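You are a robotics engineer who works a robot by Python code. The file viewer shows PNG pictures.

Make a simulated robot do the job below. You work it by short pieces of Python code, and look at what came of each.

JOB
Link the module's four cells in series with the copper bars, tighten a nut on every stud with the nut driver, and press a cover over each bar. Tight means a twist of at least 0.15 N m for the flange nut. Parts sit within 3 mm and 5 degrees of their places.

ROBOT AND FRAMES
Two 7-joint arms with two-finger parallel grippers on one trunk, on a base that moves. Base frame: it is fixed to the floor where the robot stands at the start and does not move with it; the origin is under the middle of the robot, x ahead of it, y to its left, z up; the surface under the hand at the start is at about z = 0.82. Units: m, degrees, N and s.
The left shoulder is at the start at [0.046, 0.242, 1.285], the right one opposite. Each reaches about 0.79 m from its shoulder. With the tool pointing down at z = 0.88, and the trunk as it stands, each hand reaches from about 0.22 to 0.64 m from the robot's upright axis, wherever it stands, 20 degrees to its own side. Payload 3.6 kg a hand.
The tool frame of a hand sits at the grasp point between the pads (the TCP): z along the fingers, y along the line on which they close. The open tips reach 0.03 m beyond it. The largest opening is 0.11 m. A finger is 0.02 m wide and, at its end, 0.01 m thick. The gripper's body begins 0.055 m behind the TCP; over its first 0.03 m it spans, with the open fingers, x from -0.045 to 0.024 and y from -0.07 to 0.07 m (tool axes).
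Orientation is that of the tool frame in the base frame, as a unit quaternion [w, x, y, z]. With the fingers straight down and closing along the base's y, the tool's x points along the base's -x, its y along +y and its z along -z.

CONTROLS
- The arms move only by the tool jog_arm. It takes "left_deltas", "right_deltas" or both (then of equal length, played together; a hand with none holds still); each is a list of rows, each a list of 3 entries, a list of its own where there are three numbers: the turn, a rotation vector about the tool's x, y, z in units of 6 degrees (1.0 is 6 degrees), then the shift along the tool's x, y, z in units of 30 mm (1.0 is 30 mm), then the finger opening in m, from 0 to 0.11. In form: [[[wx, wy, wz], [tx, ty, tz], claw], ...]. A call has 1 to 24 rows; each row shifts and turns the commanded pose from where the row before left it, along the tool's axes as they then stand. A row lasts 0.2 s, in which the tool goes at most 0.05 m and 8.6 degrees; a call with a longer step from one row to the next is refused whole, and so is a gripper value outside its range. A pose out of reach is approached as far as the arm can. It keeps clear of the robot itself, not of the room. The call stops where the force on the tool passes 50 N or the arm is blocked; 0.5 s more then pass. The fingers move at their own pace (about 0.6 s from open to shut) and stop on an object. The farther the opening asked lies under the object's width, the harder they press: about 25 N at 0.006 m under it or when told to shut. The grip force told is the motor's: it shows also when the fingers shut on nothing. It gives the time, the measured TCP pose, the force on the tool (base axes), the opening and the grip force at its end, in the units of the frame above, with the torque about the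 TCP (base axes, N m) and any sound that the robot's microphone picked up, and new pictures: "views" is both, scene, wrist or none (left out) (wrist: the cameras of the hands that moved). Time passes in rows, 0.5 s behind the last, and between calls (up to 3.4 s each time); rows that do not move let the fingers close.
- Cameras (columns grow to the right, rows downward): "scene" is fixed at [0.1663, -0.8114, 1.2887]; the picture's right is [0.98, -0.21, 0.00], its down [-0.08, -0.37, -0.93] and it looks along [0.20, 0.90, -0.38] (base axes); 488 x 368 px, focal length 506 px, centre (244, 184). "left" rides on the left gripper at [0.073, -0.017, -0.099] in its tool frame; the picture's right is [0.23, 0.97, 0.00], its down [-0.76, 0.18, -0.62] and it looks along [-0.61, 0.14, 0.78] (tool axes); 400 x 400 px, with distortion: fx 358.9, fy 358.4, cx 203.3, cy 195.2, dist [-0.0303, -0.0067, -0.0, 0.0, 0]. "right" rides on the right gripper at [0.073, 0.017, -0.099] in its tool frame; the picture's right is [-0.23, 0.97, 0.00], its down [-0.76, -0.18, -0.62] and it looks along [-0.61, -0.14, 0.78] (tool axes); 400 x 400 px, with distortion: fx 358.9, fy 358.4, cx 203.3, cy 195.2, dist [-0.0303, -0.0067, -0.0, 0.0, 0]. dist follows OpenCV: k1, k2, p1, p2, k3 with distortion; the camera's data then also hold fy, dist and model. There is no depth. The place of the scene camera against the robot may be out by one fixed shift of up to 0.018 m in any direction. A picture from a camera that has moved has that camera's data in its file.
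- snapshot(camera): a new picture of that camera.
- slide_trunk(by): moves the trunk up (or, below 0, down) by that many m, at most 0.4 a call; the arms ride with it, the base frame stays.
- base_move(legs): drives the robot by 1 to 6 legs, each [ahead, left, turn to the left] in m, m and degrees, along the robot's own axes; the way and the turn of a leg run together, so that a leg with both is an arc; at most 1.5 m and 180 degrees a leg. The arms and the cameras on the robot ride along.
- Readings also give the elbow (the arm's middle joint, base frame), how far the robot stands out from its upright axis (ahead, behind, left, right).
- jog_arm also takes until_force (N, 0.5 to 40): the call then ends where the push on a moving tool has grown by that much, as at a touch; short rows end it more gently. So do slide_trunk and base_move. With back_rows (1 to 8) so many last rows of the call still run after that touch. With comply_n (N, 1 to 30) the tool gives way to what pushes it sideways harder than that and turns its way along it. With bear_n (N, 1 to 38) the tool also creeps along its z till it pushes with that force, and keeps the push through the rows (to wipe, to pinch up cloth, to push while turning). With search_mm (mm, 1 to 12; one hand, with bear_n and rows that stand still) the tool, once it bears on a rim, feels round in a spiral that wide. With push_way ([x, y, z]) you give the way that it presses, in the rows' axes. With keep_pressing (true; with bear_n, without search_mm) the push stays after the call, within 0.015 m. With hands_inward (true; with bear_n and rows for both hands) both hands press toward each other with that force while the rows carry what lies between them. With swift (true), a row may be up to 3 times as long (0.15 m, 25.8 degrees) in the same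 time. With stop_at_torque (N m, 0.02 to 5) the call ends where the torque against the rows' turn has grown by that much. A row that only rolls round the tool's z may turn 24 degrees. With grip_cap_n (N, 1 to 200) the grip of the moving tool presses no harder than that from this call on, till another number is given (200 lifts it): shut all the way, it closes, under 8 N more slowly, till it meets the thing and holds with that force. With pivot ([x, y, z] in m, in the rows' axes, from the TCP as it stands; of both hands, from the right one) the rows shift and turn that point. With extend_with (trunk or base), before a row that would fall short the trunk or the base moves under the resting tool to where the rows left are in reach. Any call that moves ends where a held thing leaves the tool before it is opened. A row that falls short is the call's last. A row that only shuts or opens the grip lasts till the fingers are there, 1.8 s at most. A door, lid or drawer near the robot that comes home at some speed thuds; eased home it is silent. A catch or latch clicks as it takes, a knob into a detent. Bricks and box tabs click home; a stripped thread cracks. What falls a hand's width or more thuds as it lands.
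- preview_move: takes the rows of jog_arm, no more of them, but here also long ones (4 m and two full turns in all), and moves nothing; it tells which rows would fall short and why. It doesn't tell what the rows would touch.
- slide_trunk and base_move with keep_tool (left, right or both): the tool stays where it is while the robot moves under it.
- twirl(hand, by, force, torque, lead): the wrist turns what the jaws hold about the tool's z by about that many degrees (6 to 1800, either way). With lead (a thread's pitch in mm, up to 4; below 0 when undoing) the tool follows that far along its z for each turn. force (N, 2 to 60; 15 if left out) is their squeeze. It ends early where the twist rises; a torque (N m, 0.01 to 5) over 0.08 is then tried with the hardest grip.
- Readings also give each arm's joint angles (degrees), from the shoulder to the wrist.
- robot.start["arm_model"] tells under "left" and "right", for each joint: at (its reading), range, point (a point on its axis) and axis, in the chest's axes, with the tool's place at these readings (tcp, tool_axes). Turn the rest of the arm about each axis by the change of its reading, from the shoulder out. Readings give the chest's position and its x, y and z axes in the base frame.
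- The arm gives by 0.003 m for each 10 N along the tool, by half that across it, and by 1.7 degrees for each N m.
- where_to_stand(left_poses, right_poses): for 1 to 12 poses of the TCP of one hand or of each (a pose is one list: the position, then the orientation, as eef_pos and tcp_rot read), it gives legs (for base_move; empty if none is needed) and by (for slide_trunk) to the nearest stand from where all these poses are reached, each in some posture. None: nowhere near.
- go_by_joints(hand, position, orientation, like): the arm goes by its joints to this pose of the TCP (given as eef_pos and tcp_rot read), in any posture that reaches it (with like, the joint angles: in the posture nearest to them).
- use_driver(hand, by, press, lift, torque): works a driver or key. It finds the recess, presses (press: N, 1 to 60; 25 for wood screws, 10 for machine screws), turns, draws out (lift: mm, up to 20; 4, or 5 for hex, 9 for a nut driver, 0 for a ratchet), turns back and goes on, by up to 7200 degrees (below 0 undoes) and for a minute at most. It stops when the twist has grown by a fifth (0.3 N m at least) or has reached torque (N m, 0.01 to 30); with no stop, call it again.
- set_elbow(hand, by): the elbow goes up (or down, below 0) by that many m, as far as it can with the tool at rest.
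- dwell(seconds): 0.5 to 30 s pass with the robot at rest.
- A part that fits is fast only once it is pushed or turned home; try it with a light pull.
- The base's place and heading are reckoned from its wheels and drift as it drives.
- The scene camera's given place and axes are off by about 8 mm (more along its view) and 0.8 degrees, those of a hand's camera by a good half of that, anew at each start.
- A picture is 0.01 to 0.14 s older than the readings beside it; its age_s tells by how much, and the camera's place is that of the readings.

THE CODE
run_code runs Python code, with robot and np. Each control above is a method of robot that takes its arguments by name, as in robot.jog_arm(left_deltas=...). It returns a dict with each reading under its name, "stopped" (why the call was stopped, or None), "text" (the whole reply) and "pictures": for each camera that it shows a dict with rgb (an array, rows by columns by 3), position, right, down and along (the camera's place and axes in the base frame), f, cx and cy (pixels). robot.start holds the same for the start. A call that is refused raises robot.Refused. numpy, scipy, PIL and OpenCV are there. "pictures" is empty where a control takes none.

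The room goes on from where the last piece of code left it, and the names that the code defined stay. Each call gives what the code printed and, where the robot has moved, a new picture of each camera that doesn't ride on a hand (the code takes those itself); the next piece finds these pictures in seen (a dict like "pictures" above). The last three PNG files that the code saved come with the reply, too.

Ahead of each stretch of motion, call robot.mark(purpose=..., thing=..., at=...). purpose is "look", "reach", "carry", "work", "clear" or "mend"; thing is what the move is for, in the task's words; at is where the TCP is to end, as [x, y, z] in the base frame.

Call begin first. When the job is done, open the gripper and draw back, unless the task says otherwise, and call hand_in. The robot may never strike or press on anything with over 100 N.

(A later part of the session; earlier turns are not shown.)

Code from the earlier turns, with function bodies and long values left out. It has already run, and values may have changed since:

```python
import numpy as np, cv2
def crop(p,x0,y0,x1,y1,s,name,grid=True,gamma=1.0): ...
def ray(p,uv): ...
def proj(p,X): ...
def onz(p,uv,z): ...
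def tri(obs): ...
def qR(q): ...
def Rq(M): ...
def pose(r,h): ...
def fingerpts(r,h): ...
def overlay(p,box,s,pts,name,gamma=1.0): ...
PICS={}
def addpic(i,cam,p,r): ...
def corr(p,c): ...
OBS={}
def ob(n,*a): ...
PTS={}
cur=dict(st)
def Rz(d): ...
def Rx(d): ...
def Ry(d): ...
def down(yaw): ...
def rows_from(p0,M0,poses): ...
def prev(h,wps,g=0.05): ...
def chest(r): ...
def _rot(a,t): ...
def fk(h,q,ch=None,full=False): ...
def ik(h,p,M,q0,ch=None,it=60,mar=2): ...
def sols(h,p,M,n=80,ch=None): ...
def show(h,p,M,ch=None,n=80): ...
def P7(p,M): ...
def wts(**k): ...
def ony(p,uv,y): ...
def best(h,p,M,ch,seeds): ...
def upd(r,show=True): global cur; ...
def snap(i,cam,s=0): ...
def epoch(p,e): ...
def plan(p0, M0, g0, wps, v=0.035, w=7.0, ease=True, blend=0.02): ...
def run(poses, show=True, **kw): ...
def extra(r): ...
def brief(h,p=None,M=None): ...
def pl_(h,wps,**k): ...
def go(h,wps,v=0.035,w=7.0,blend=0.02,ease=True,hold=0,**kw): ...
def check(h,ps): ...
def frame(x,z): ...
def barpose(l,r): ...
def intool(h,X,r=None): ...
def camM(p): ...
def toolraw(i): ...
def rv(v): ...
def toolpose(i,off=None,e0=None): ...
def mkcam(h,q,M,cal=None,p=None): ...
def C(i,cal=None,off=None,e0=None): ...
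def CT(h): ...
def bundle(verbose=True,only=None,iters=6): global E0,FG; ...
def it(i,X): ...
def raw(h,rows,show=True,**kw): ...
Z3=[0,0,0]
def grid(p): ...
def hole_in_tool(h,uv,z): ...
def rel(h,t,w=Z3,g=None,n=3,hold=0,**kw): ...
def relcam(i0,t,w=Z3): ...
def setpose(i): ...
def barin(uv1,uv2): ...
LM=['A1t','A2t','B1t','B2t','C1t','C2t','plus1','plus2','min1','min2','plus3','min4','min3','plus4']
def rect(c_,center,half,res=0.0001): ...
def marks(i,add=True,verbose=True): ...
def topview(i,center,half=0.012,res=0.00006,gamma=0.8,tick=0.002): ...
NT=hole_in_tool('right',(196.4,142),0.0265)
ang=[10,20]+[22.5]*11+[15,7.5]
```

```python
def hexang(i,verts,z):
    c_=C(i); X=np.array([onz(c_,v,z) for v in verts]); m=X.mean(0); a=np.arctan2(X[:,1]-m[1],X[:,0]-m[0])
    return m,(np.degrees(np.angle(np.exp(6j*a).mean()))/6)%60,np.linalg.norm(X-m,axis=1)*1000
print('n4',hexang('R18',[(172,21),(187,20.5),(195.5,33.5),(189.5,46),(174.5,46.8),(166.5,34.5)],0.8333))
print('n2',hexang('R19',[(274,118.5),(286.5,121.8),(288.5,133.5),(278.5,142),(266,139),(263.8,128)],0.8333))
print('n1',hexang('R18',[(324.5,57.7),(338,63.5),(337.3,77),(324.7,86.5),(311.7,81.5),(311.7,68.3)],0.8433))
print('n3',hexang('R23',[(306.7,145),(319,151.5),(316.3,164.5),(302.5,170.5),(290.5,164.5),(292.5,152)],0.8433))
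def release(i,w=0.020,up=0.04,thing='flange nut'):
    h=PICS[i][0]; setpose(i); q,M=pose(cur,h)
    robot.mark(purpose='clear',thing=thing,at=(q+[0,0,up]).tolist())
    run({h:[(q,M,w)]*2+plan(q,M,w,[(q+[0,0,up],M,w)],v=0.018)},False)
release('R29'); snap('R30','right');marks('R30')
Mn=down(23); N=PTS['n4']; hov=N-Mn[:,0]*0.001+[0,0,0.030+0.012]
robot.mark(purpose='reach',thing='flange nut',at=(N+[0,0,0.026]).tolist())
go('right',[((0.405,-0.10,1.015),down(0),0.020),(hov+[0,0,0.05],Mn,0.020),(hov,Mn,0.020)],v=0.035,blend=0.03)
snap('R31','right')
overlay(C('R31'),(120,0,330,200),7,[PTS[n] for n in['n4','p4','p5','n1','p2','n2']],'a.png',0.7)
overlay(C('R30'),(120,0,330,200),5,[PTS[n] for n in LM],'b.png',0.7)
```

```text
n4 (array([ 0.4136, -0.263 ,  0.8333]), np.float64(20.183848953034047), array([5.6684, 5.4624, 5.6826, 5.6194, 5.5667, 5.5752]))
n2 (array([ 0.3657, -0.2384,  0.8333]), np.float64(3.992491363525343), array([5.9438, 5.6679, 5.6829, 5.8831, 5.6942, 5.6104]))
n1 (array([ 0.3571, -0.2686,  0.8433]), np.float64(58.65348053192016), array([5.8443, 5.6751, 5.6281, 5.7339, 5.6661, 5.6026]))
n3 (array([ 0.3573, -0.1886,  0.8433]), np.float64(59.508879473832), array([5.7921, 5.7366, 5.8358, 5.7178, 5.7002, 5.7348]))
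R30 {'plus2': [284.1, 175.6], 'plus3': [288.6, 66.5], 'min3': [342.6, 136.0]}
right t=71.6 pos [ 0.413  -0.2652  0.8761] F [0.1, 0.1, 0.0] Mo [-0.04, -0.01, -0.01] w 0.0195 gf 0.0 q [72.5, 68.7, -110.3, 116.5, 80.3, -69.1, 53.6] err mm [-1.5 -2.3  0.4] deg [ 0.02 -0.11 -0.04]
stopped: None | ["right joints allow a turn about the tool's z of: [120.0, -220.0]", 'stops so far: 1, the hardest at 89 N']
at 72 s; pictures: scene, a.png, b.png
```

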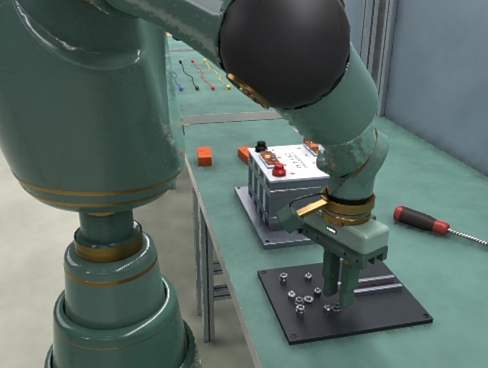

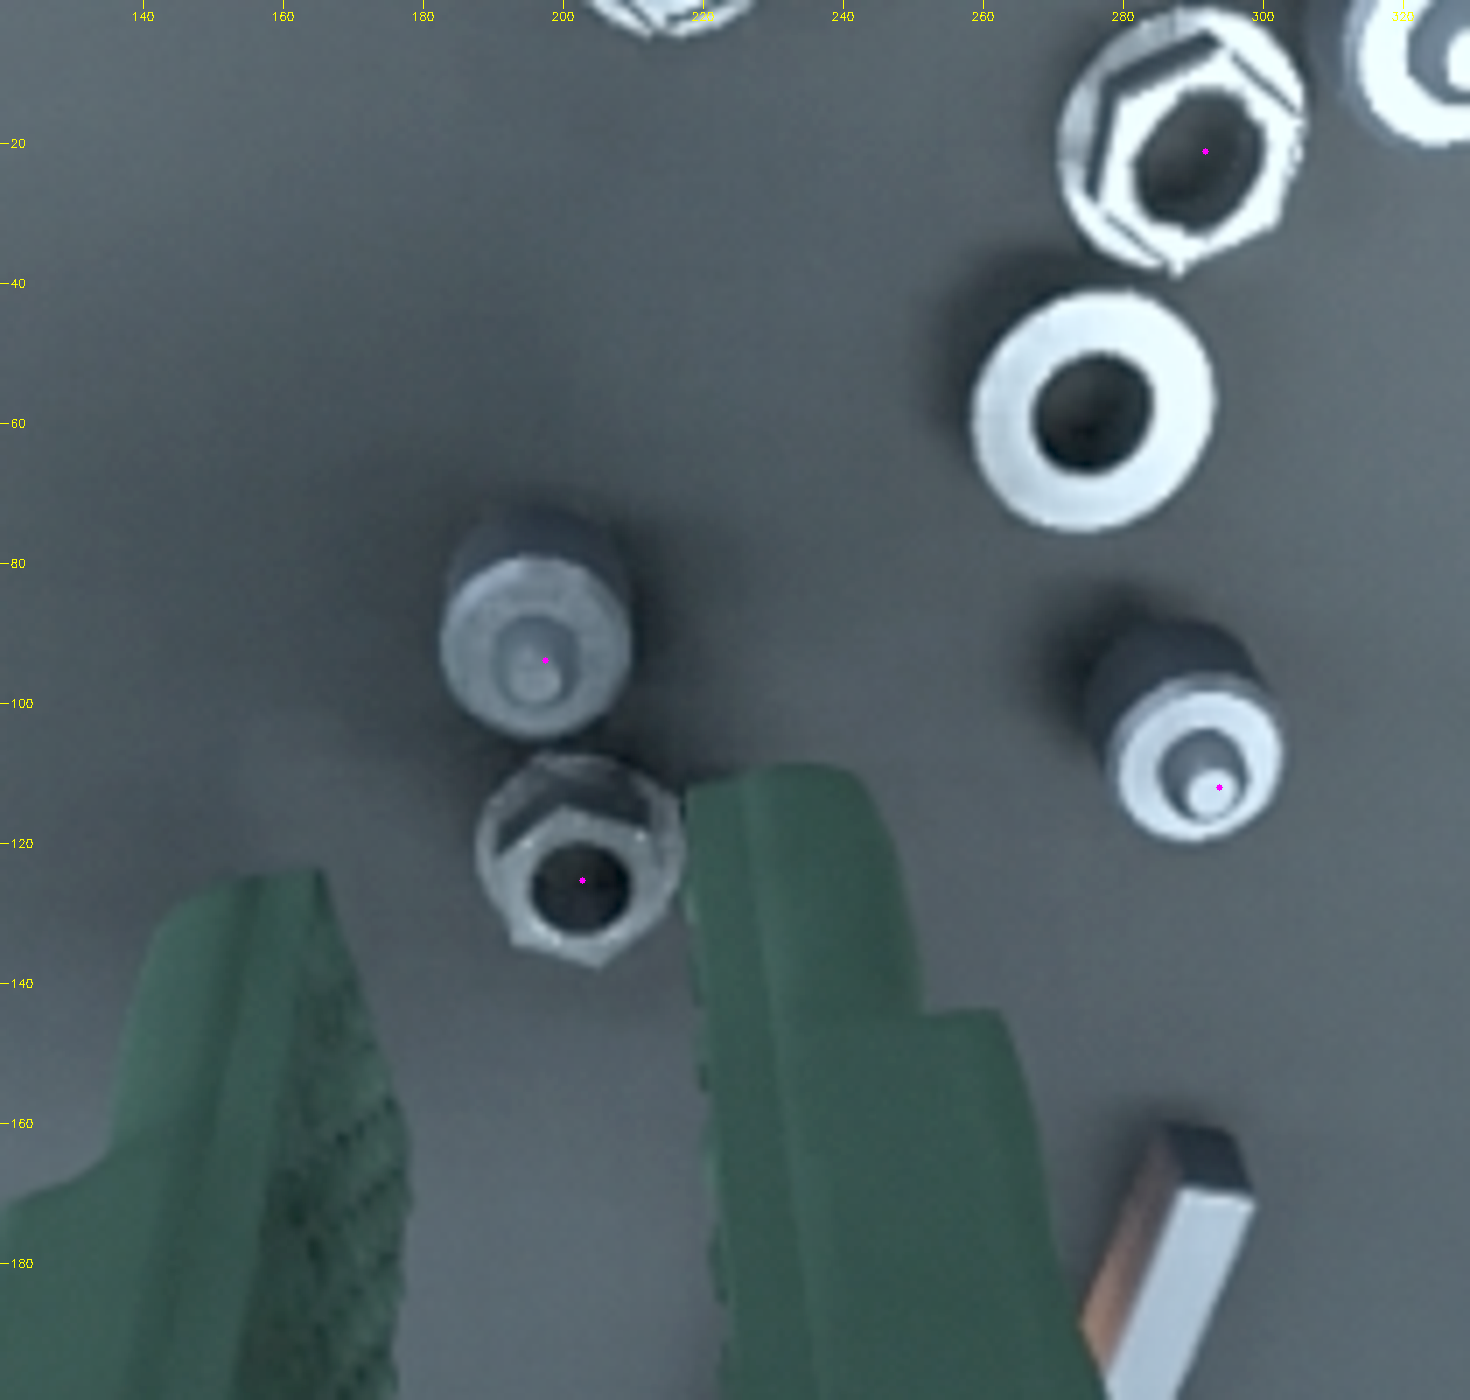

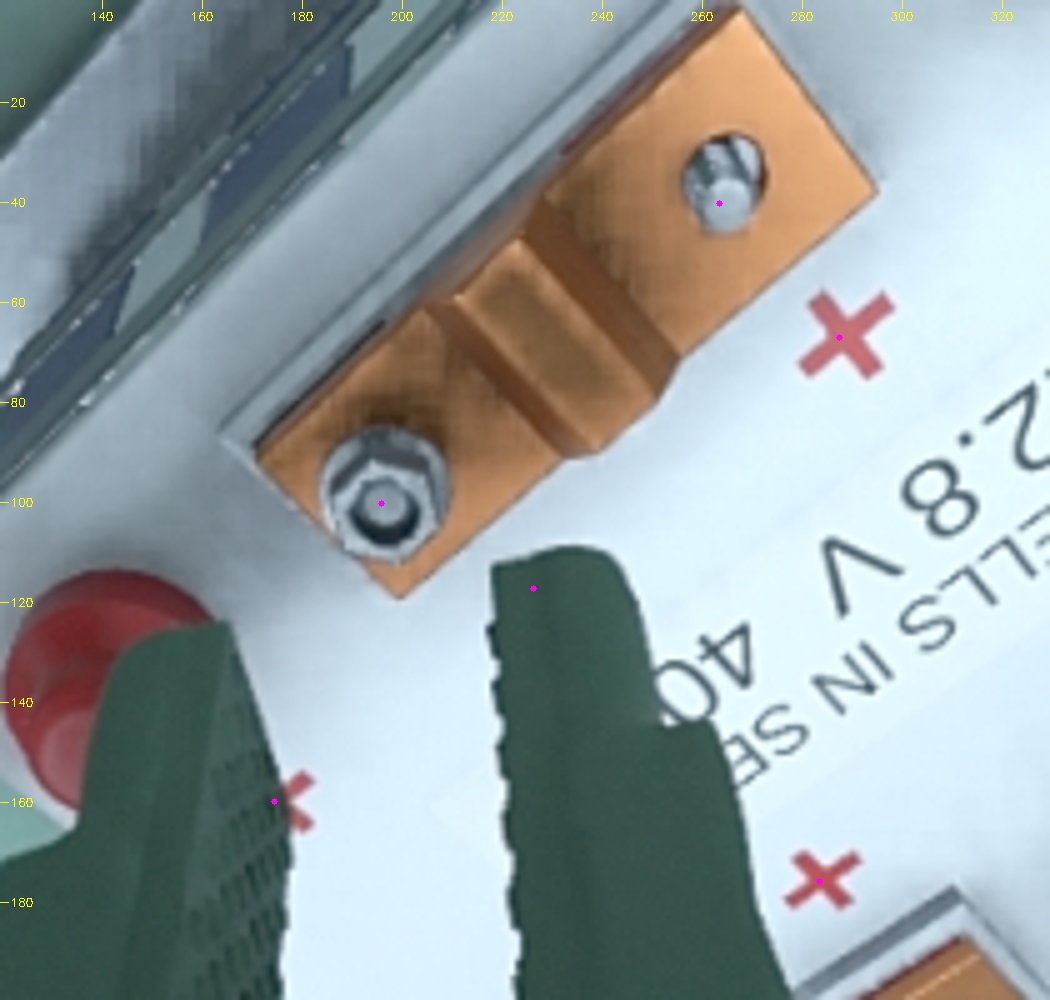

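```python
for n,uv in {'n4':(202.6,126.4),'p4':(196,96.3),'p5':(292.9,112.9),'n2':(290.8,22.5),'nf':(275.7,58.6)}.items(): ob(n,'R31',uv)
ob('nf','R21',(250.5,115.5)); 
for i in['S0','R0','R18','R19']: OBS['n2'].pop(i,None)
ob('n2','R21',(277.6,127.7))
bundle(only=['n','p4','p5'],iters=3)
a=it('R31',PTS['n4']); print(a,it('R31',PTS['p4']))
rel('right',a-[0.0008,0,0.0260],[0,0,2.5],n=5,until_force=3)
snap('R32','right')
overlay(C('R32'),(140,40,350,200),7,[PTS[n] for n in['n4','p4','p5','nf','n2']],'a.png',0.7)
```

```text
scene [-15.7659   8.8227   2.9981] [-1.4859  0.6714 -0.1195] sd [1.4 1.2 1.3]
left [-0.238  -5.2898 -0.1886] [-0.2245 -0.3027 -0.5589] sd [0.5 0.5 0.6]
right [ 1.549   0.5249 -0.0832] [-0.2991  0.401  -0.0561] sd [0.2 0.3 0.4]
FG [0.0097 0.03   0.001 ] E0 [ 0.0019 -0.0011  0.001 ] cost 62.2 finger res 1.3
big: []
off {'R24': [0.0, 0.8, 0.3], 'R26': [-0.3, -0.2, -0.1], 'R27': [0.1, 0.0, 0.0], 'R19': [0.4, -0.1, -0.2]}
n1 [ 0.3573 -0.2689  0.8436] [0.4 0.3 0.8]
n2 [ 0.366  -0.2387  0.8338] [0.3 0.3 0.9]
n3 [ 0.3573 -0.1889  0.8432] [0.3 0.3 0.7]
n4 [ 0.4137 -0.2633  0.8338] [0.2 0.2 0.7]
n6 [ 0.3933 -0.1701  0.8331] [0.2 0.4 0.8]
p4 [ 0.3973 -0.2687  0.8409] [0.2 0.2 0.7]
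p5 [ 0.3974 -0.2288  0.8412] [0.2 0.3 0.6]
n5old [ 0.3973 -0.2288  0.8433] [0.2 0.2 0.6]
nf [ 0.3795 -0.2405  0.8341] [0.3 0.3 0.8]
[-0.0011  0.0022  0.0421] [0.016  0.0036 0.0349]
right t=73.0 pos [ 0.4139 -0.261   0.8591] F [-0.1, -0.5, -0.1] Mo [-0.02, -0.02, -0.01] w 0.0195 gf 0.1 q [70.3, 66.3, -110.3, 113.8, 78.5, -67.1, 56.3]
stopped: None | ["right joints allow a turn about the tool's z of: [110.0, -230.0]", 'stops so far: 1, the hardest at 89 N']
at 73 s; pictures: scene, a.png
```

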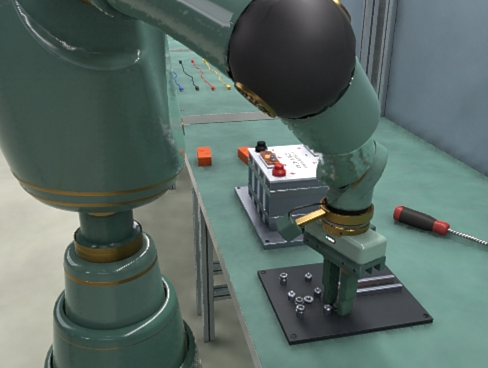

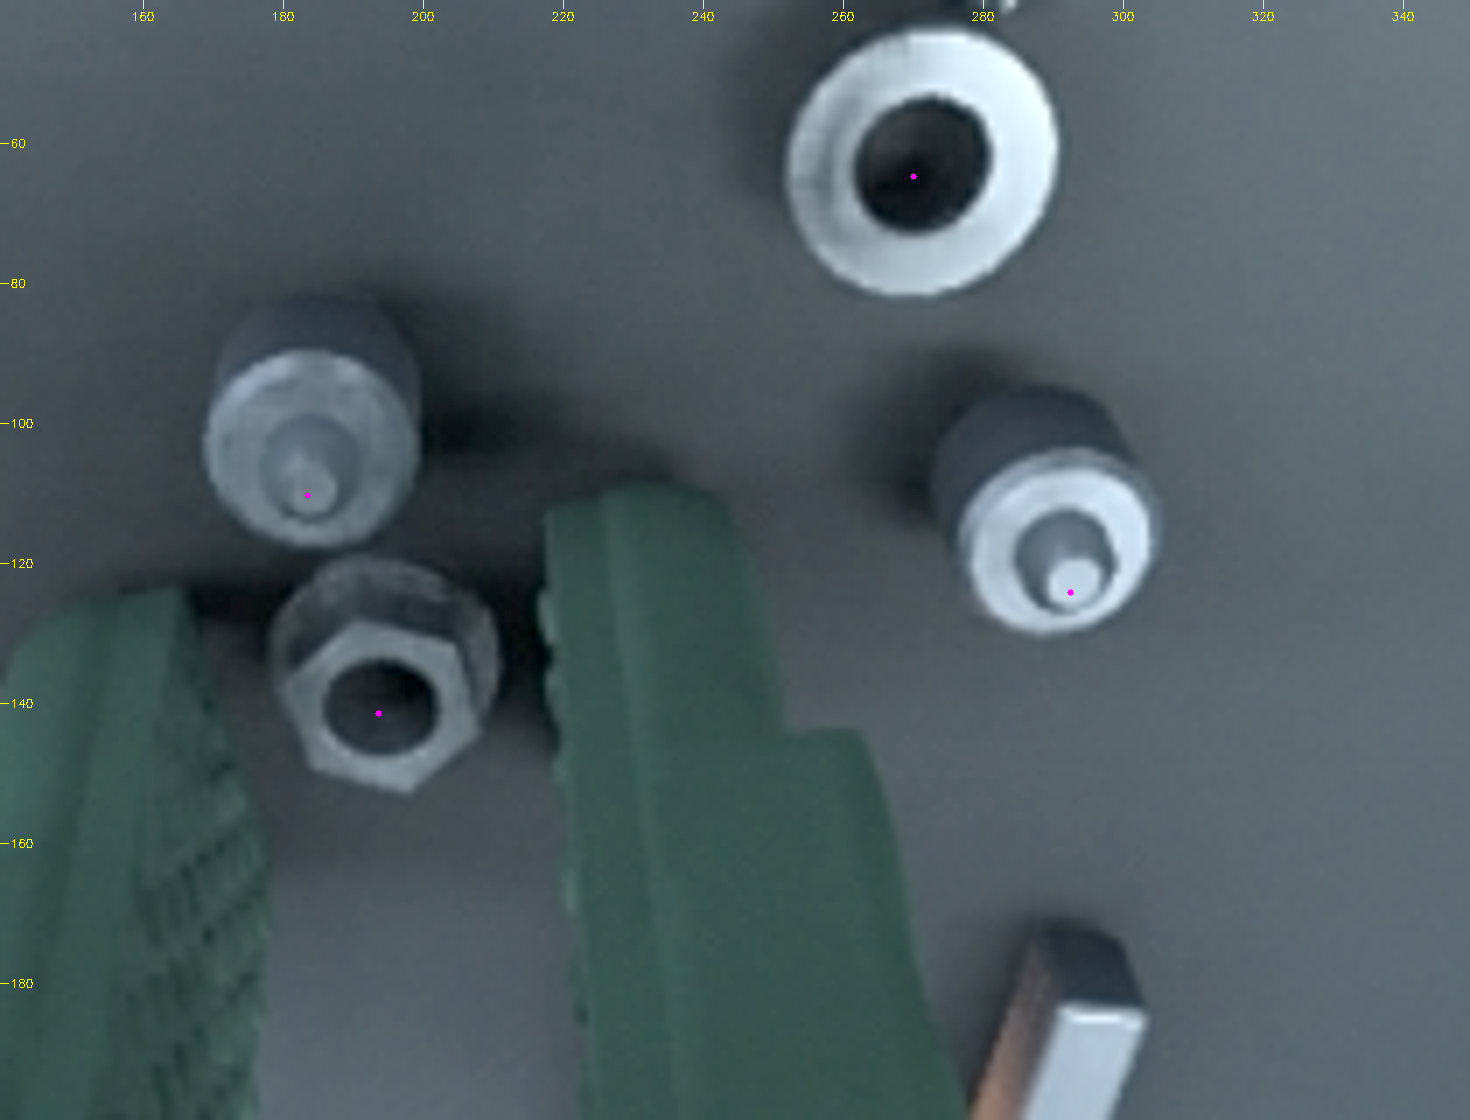

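```python
for n,uv in {'n4':(194,140.7),'p4':(183.8,109.2),'p5':(293,122.8),'nf':(271.3,63)}.items(): ob(n,'R32',uv)
bundle(False,iters=2); a=it('R32',PTS['n4']); print(a)
d=a-[0.001,0,0.0262]; d[0]=0
raw('right',[(Z3,d,0.0162)],show=False) if np.abs(d).max()>0.0005 else None
raw('right',[(Z3,Z3,0.0)]*2,grip_cap_n=6)
snap('R33','right')
overlay(C('R33'),(140,40,350,200),7,[PTS[n] for n in['n4','p4','p5','nf','n2']],'a.png',0.7)
```

```text
[ 0.0018 -0.0007  0.026 ]
right t=75.0 pos [ 0.4141 -0.2618  0.86  ] F [0.1, -0.4, 1.0] Mo [-0.01, -0.04, 0.02] w 0.0095 gf 10.9 q [70.2, 66.5, -110.3, 113.8, 78.6, -67.1, 56.1]
stopped: None | ["right joints allow a turn about the tool's z of: [110.0, -230.0]", 'stops so far: 1, the hardest at 89 N']
at 75 s; pictures: scene, a.png
```

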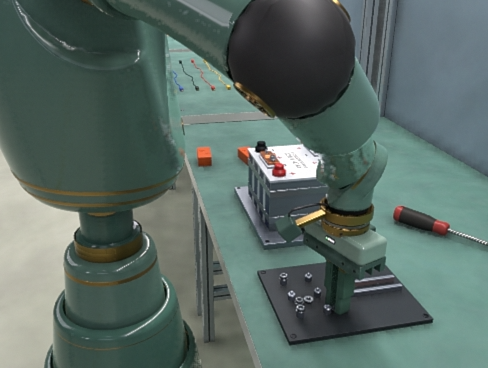

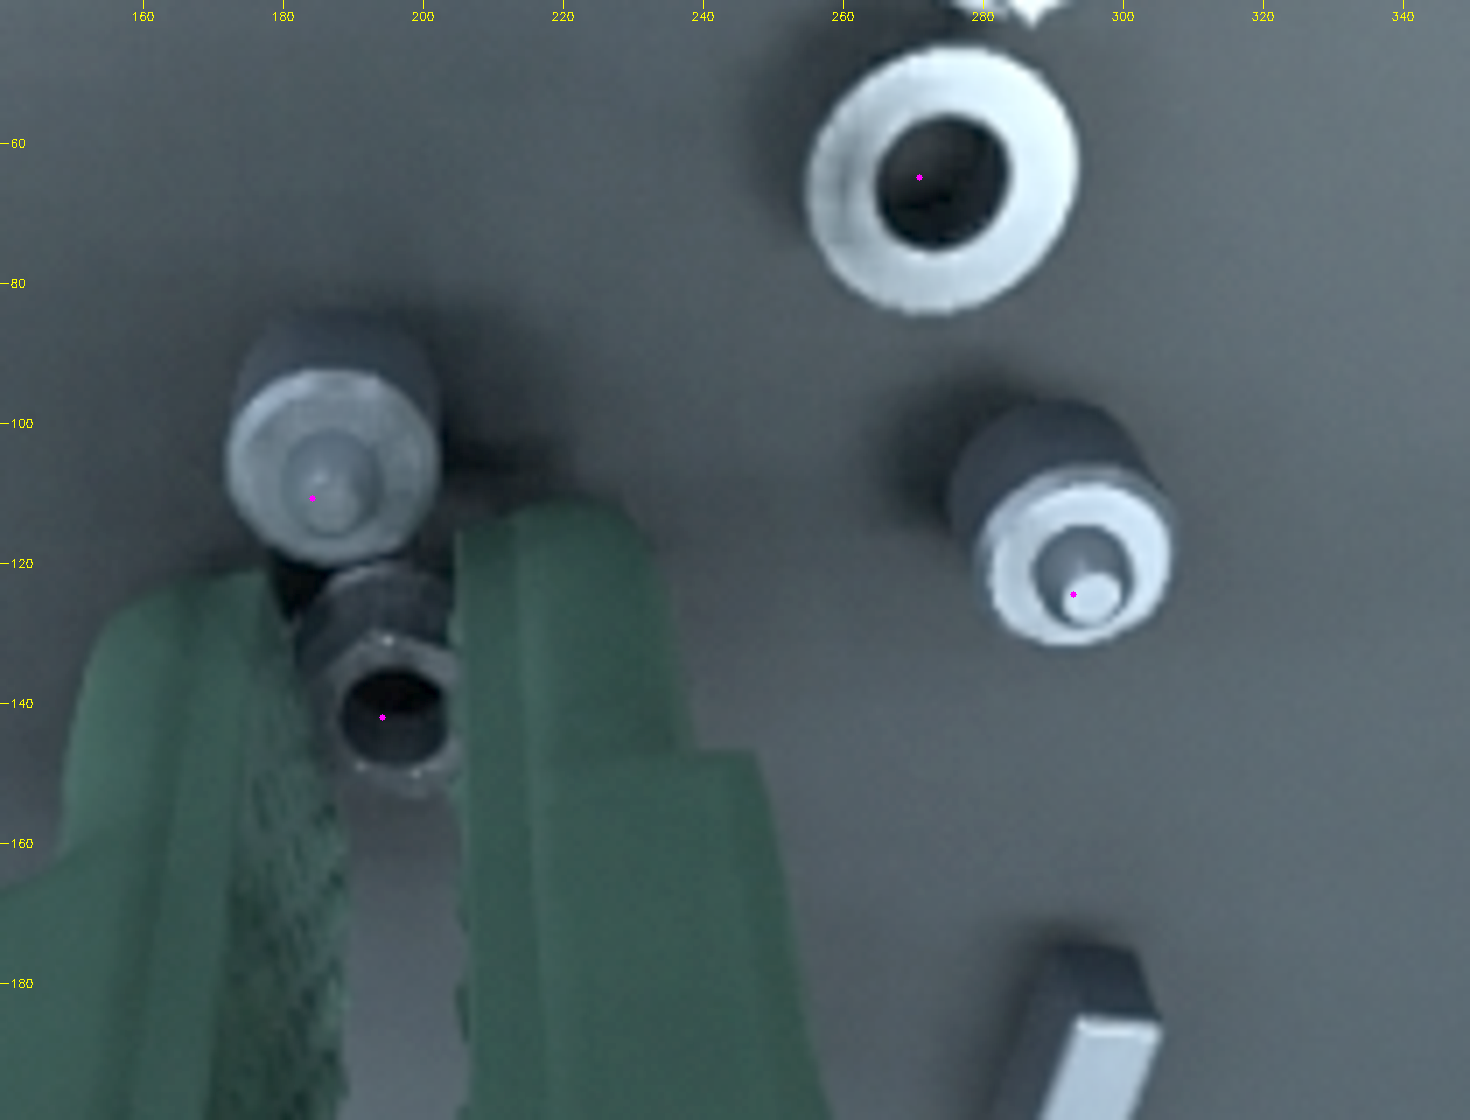

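```python
NP=[33]
def ns(h='right'):
    NP[0]+=1; i=h[0].upper()+str(NP[0]); snap(i,h); return i
def locate(h='right'):
    i=ns(h); m=marks(i,verbose=False); bundle(False,iters=2); return i,len(m)
def yaw_of(M): return np.degrees(np.arctan2(-M[1,0],-M[0,0]))
def carry_nut(i,stud,NT,y0,y1=270):
    setpose(i); q,M=pose(cur,'right')
    Mt=down(y1); tgt=PTS[stud+'t']-Mt@(NT+[0,0,0.006+0.008])
    f=lambda s:down(y0+(y1-y0)*s)
    mid=np.array([q[0]+(tgt[0]-q[0])*0.3,-0.14,1.0]); mid2=np.array([q[0]+(tgt[0]-q[0])*0.8,min(tgt[1]-0.03,0.02),1.025])
    wps=[(q+[0,0,0.025],M,0),(mid,f(0.45),0),(mid2,f(0.85),0),(tgt+[0,0,0.02],Mt,0),(tgt,Mt,0)]
    w=max(8,(y1-y0)/18.5)
    ps=pl_('right',wps,v=0.035,w=w,blend=0.02)
    robot.mark(purpose='carry',thing='flange nut',at=(tgt-[0,0,0.0105]).tolist())
    run({'right':ps},**({'swift':True} if w>8 else {}))
def seat_nut(stud,NT):
    i,k=locate(); d=it(i,PTS[stud+'t'])-NT; print(i,k,d); assert k>=2
    rel('right',d-[0,0,0.008],n=3,show=False)
    i,k=locate(); d=it(i,PTS[stud+'t'])-NT; print(i,k,d); assert k>=2 and np.hypot(*d[:2])<0.002
    raw('right',[(Z3,[d[0],d[1],0.0006],0)]+[(Z3,[0,0,0.0011],0)]*7,until_force=3)
    i,k=locate(); d=it(i,PTS[stud+'t'])-NT; print(i,k,d)
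    overlay(C(i),(140,60,300,200),6,[PTS[n] for n in LM],'a.png',0.7); return i,d
for n,uv in {'p4':(187,111.7),'p5':(295.5,124.8),'nf':(274.3,65.5)}.items(): ob(n,'R33',uv)
bundle(False,iters=2); z=it('R33',PTS['n4'])[2]; NT=hole_in_tool('right',(196.2,141.8),z); print(NT)
carry_nut('R33','A2',NT,20.5)
i,d=seat_nut('A2',NT)
```

```text
[0.0011 0.     0.0259]
right t=79.8 pos [0.3974 0.0714 0.9906] F [0.5, -0.4, 0.3] Mo [-0.02, -0.03, 0.02] w 0.0095 gf 11.0 q [79.8, 13.3, -96.8, 115.0, 106.0, -104.9, -134.1] err mm [-1.4 -0.3 -0.8] deg [ 0.32 -0.    0.16]
stopped: None | ["right joints allow a turn about the tool's z of: [350.0, -40.0]", 'stops so far: 1, the hardest at 89 N']
R34 5 [ 0.0003 -0.0002  0.0139]
R35 5 [-0.0002 -0.0003  0.0087]
right t=82.5 pos [0.3989 0.072  0.9816] F [2.5, -1.2, -1.8] Mo [0.01, -0.04, 0.02] w 0.0095 gf 11.5 q [78.4, 13.2, -97.4, 114.3, 104.1, -104.3, -134.5]
stopped: stopped in row 7 (right hand): the force on the tool changed by as much as was asked; the commanded pose now lies on the row's line, as far along as the tool got | ["right joints allow a turn about the tool's z of: [350.0, -40.0]", 'stops so far: 1, the hardest at 89 N', "stopped in row 7 (right hand): the force on the tool changed by as much as was asked; the commanded pose now lies on the row's line, as far along as the tool got"]
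R36 5 [-0.0001 -0.0001  0.004 ]
at 83 s; pictures: scene, a.png
```

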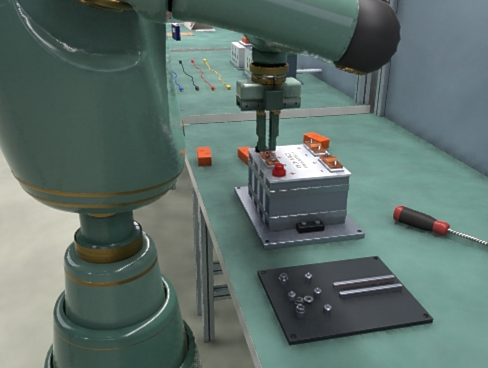

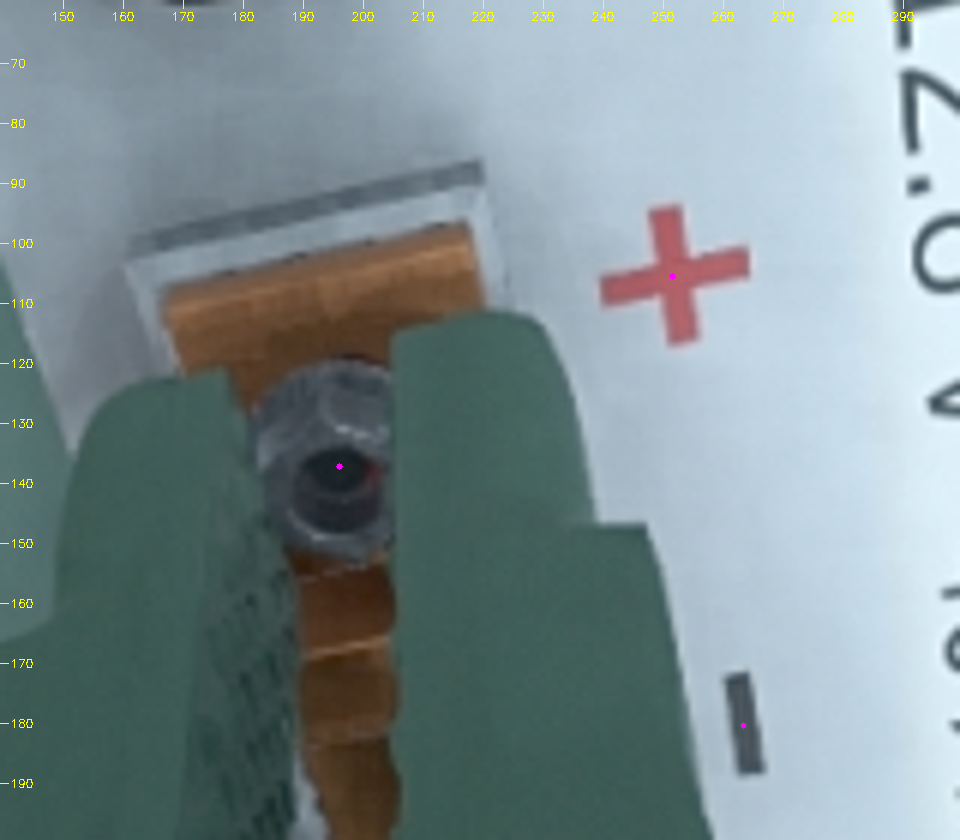

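```python
def start_nut(i,stud,NT,h='right'):
    robot.mark(purpose='work',thing='flange nut',at=(toolpose(i)[0]-[0,0,0.001]).tolist())
    raw(h,[([0,0,a],Z3,0) for a in ang],bear_n=3,pivot=[float(NT[0]),0.0,0.03],stop_at_torque=0.12)
    i,k=locate(h); d=it(i,PTS[stud+'t'])-NT; print(i,k,d,toolpose(i)[0])
    overlay(C(i),(140,60,300,200),6,[PTS[n] for n in LM],'a.png',0.7); return i,d
i,d=start_nut(i,'A2',NT)
```

```text
right t=86.0 pos [0.3989 0.0728 0.9805] F [1.5, -1.4, 1.2] Mo [-0.03, -0.01, 0.03] w 0.0095 gf 11.2 q [104.6, 3.5, -122.0, 113.9, 105.4, -67.2, 157.2]
stopped: None | ["right joints allow a turn about the tool's z of: [50.0, -340.0]", 'stops so far: 1, the hardest at 89 N']
R37 3 [ 0.0001 -0.0002  0.0023] [0.3998 0.0723 0.9798]
at 86 s; pictures: scene, a.png
```

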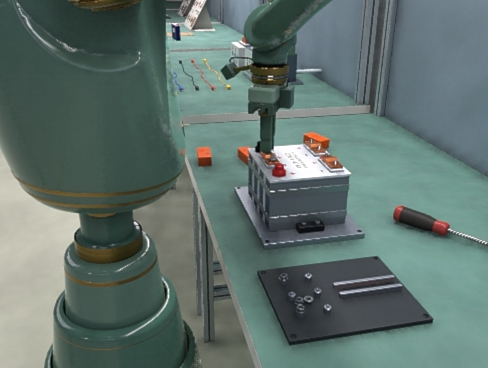

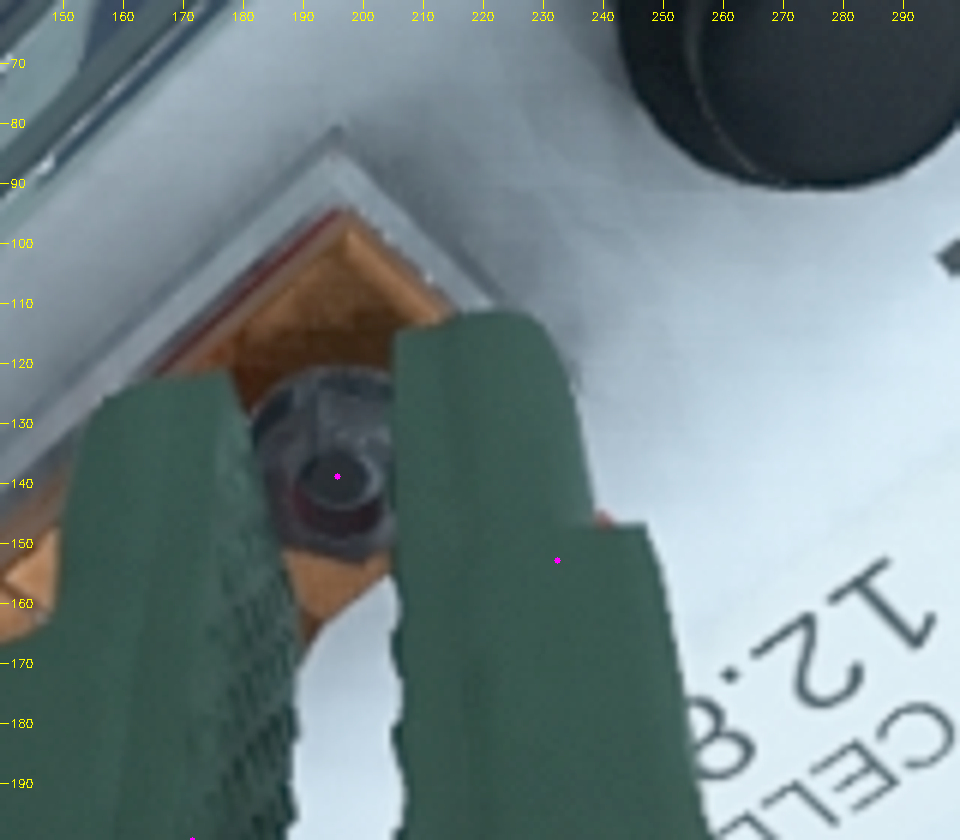

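```python
def goto_nut(n,y1,off=0.0,w=0.020):
    q,M=pose(cur,'right'); y0=yaw_of(M); Mn=down(y1); N=PTS[n]; hov=N-Mn[:,0]*off+[0,0,0.030+0.010]
    f=lambda s:down(y0+(y1-y0)*s)
    robot.mark(purpose='reach',thing='flange nut',at=(N+[0,0,0.026]).tolist())
    ww=max(8,abs(y1-y0)/15)
    go('right',[(((q[0]+N[0])/2,-0.10,1.015),f(0.5),w),(hov+[0,0,0.05],Mn,w),(hov,Mn,w)],v=0.035,w=ww,blend=0.03,**({'swift':True} if ww>8 else {}))
    i=ns(); overlay(C(i),(120,0,330,200),7,[PTS[k] for k in['n1','n2','n3','nf','p2','p4','p5','p6']],'a.png',0.7); print(i); return i
release(i); i,k=locate(); overlay(C(i),(60,0,330,200),4,[PTS[n] for n in LM],'b.png',0.7)
i=goto_nut('n3',120)
```

```text
right t=91.8 pos [ 0.357  -0.1913  0.8859] F [0.3, 0.3, 0.4] Mo [-0.02, -0.01, -0.01] w 0.0197 gf 0.0 q [78.9, 60.4, -123.1, 129.9, 71.3, -73.2, -17.8] err mm [-0.2 -2.5  2.7] deg [-0.08  0.31  0.1 ]
stopped: None | ["right joints allow a turn about the tool's z of: [190.0, -160.0]", 'stops so far: 1, the hardest at 89 N']
R39
at 92 s; pictures: scene, b.png, a.png
```

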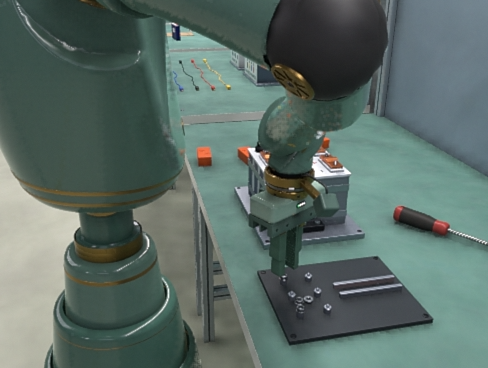

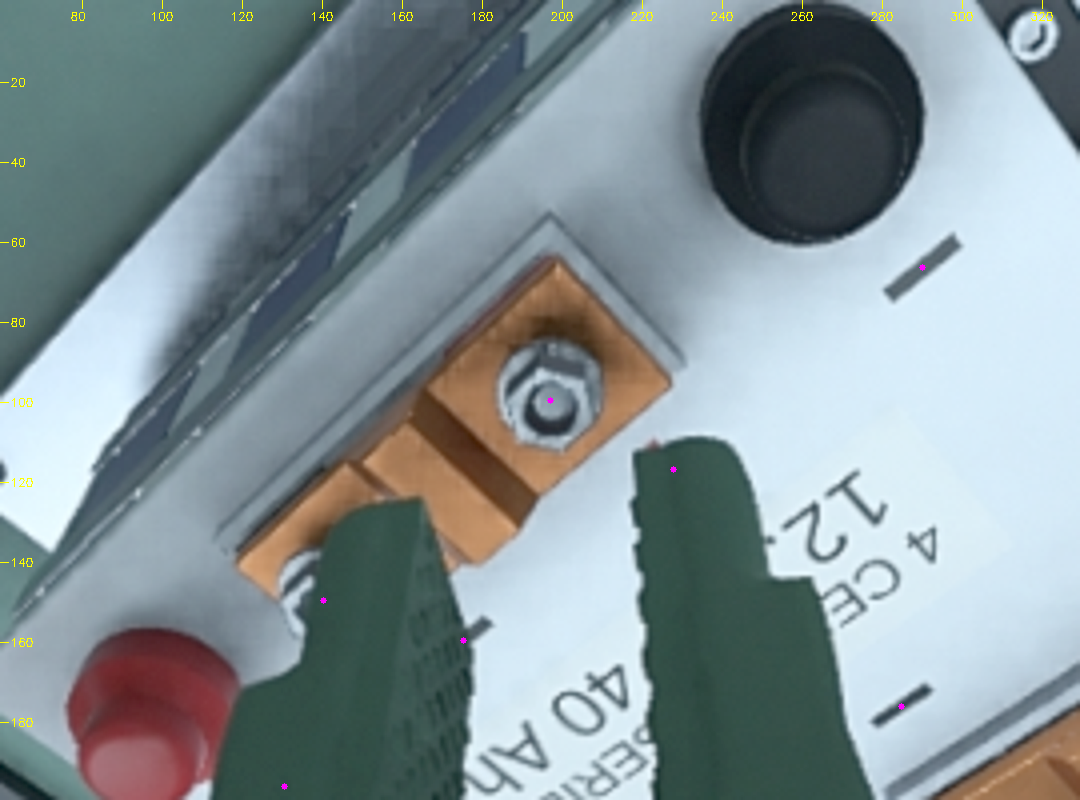

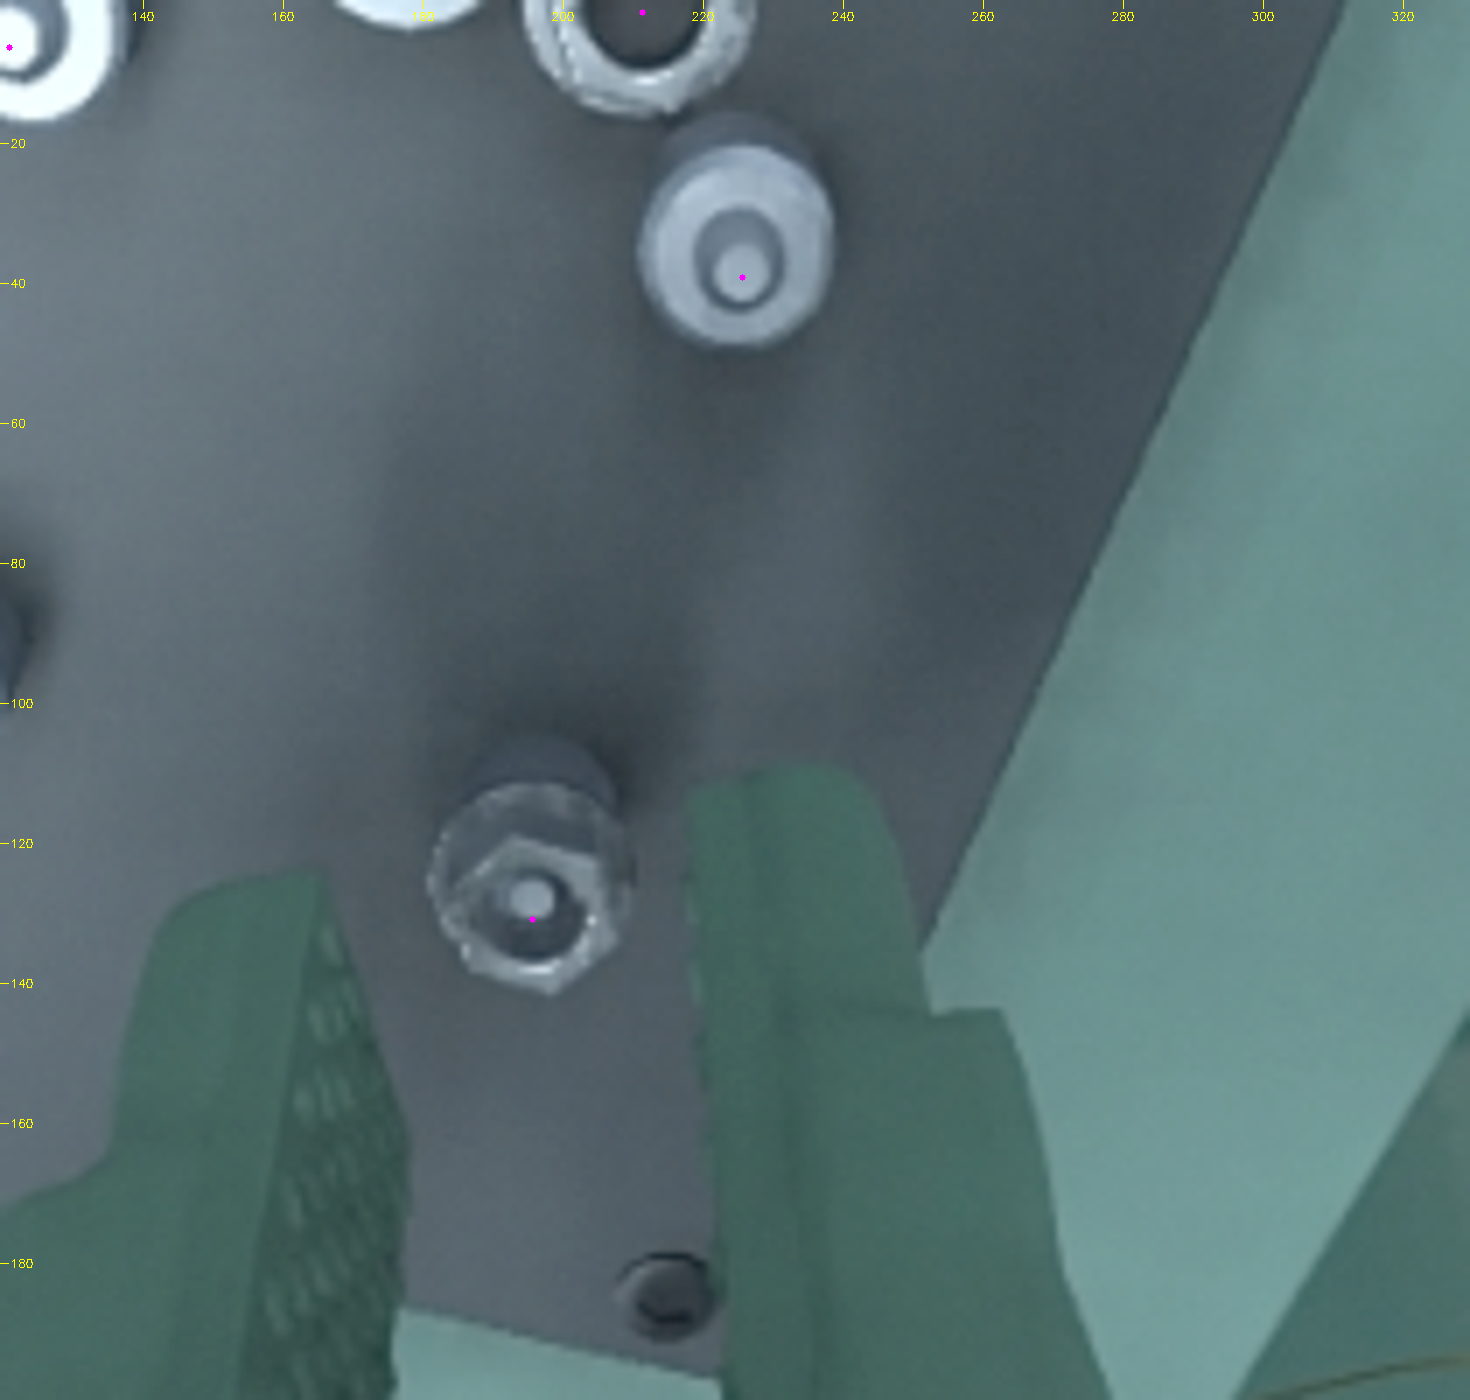

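```python
for n,uv in {'n3':(195.3,130.2),'p2':(225.4,38.5),'p5':(121,5.5)}.items(): ob(n,i,uv)
bundle(False,iters=2); a=it(i,PTS['n3']); print(a)
rel('right',a-[0.0,0,0.0259],n=5,until_force=3)
i=ns(); overlay(C(i),(150,20,280,220),7,[PTS[k] for k in['n1','n2','n3','nf','p2','p4','p5','p6']],'a.png',0.7)
```

```text
[-0.0022 -0.0012  0.0418]
right t=93.2 pos [ 0.3574 -0.1875  0.8687] F [0.6, -0.4, -0.4] Mo [0.03, 0.02, -0.01] w 0.0197 gf 0.1 q [76.4, 58.6, -123.0, 127.5, 68.8, -71.5, -17.3]
stopped: None | ["right joints allow a turn about the tool's z of: [190.0, -160.0]", 'stops so far: 1, the hardest at 89 N']
at 93 s; pictures: scene, a.png
```

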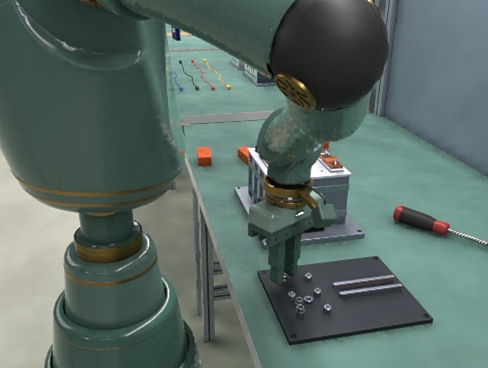

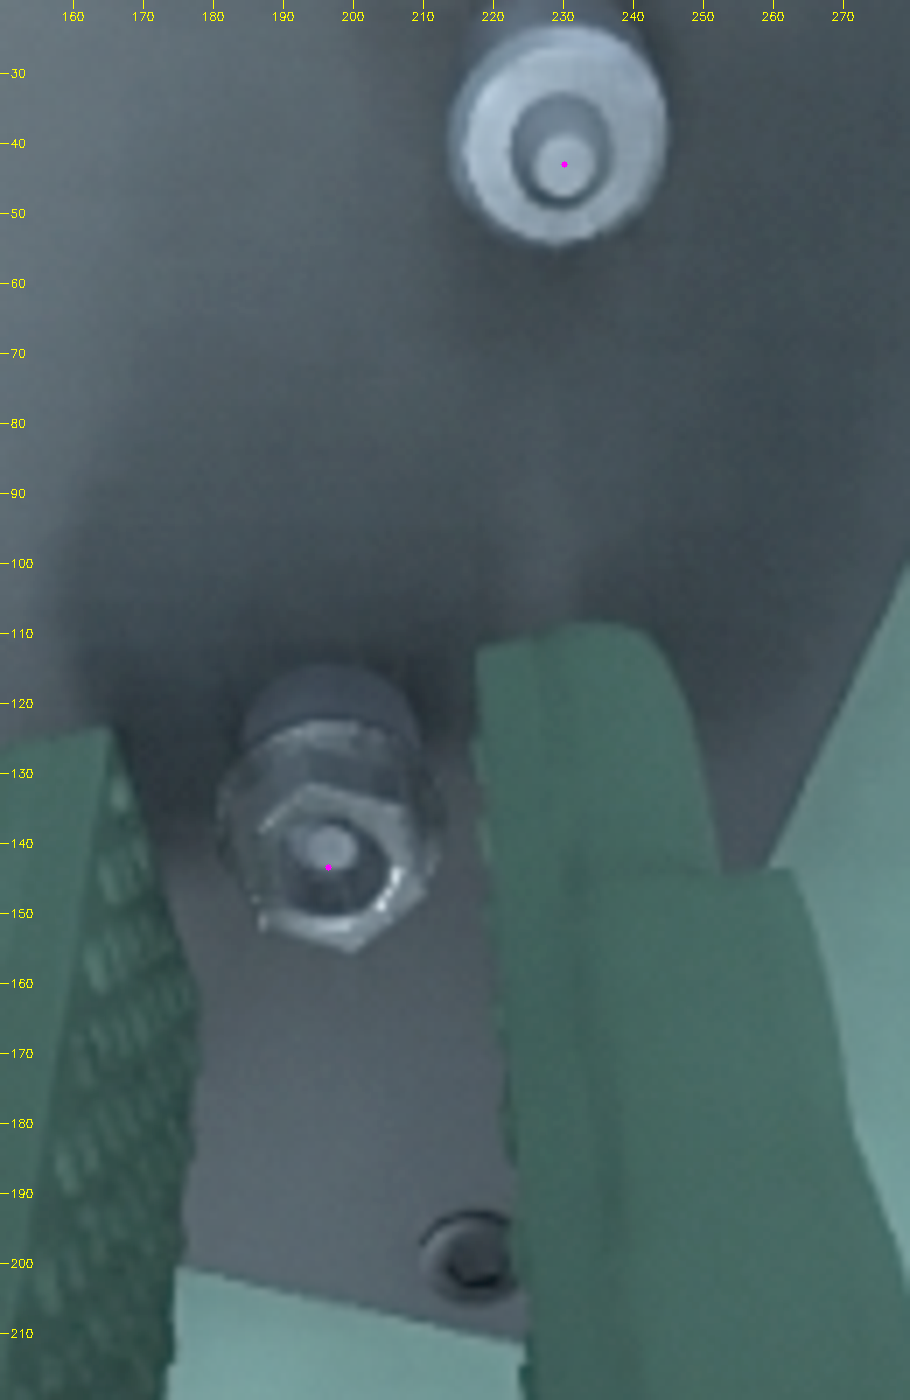

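```python
for n,uv in {'n3':(196.5,143.5),'p2':(230,43.2)}.items(): ob(n,i,uv)
bundle(False,iters=2); a=it(i,PTS['n3']); print(a)
assert abs(a[1])<0.0005 and 0.0252<a[2]<0.0266
raw('right',[(Z3,Z3,0.0)]*2,grip_cap_n=6)
i=ns(); overlay(C(i),(150,20,280,220),7,[PTS[k] for k in['n1','n2','n3','nf','p2','p4','p5','p6']],'a.png',0.7)
```

```text
[ 0.0004 -0.      0.0257]
right t=94.4 pos [ 0.3579 -0.1874  0.8684] F [0.8, -0.7, 0.2] Mo [-0.01, 0.01, 0.02] w 0.0122 gf 4.2 q [76.4, 58.5, -123.0, 127.4, 69.0, -71.5, -17.4]
stopped: None | ["right joints allow a turn about the tool's z of: [190.0, -160.0]", 'stops so far: 1, the hardest at 89 N']
at 94 s; pictures: scene, a.png
```

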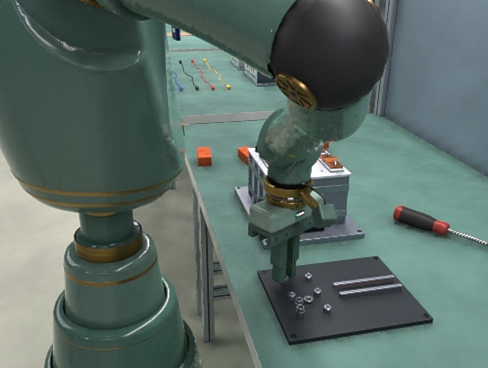

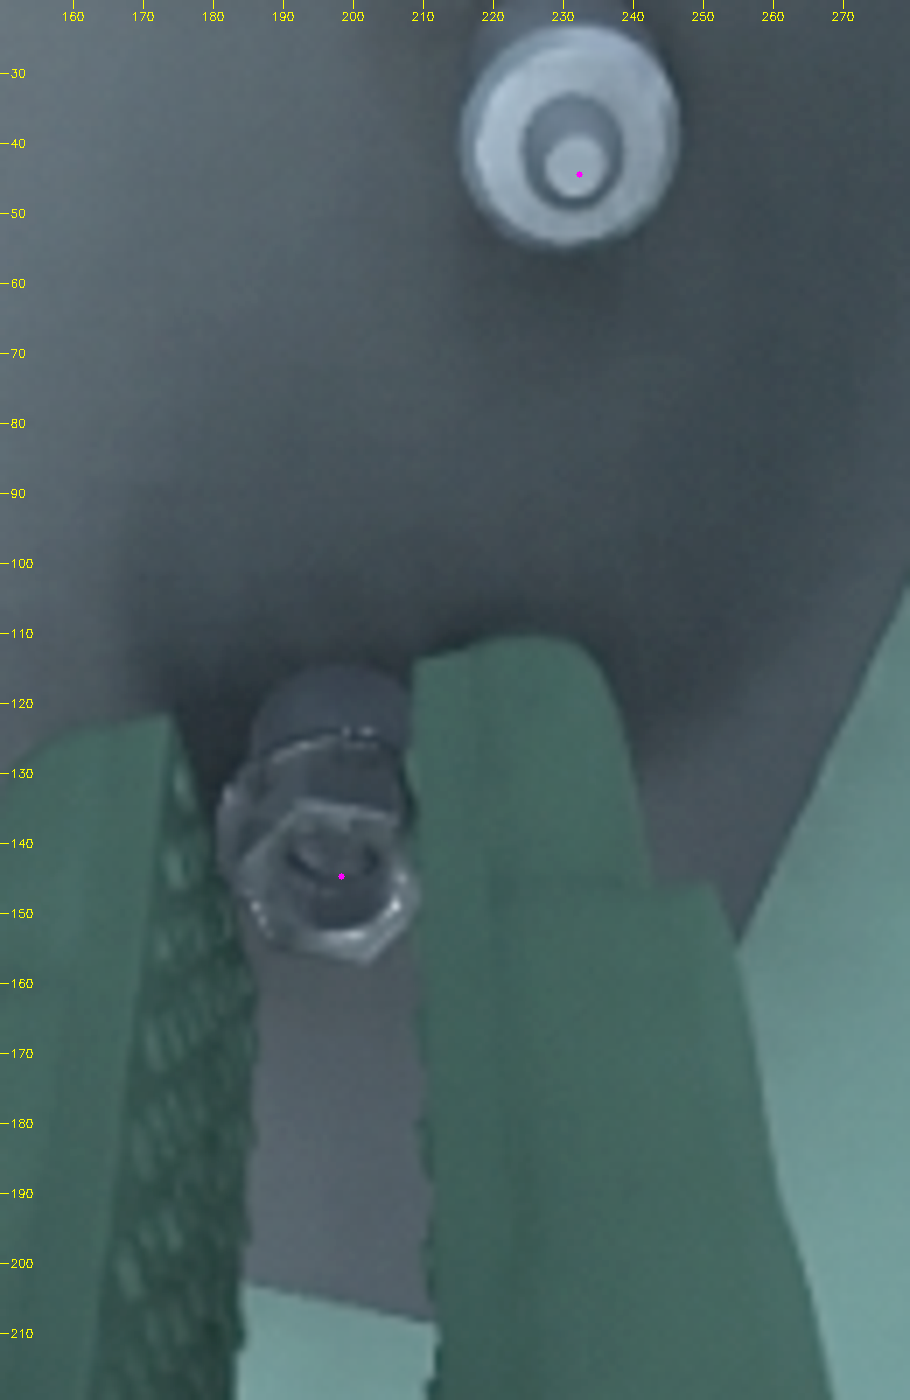

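```python
robot.mark(purpose='mend',thing='flange nut',at=(PTS['n3']+[0,0,0.0266]).tolist())
raw('right',[(Z3,Z3,0.0165),(Z3,[0,0,-0.0009],0.0165)])
i=ns(); overlay(C(i),(150,20,280,220),7,[PTS[k] for k in['n1','n2','n3','nf','p2','p4','p5','p6']],'a.png',0.7)
```

```text
right t=95.4 pos [ 0.3577 -0.1877  0.8701] F [0.1, -0.2, -0.5] Mo [0.0, 0.01, 0.01] w 0.0164 gf 0.1 q [76.5, 58.6, -123.0, 127.6, 69.1, -71.6, -17.3]
stopped: None | ["right joints allow a turn about the tool's z of: [190.0, -160.0]", 'stops so far: 1, the hardest at 89 N']
at 95 s; pictures: scene, a.png
```

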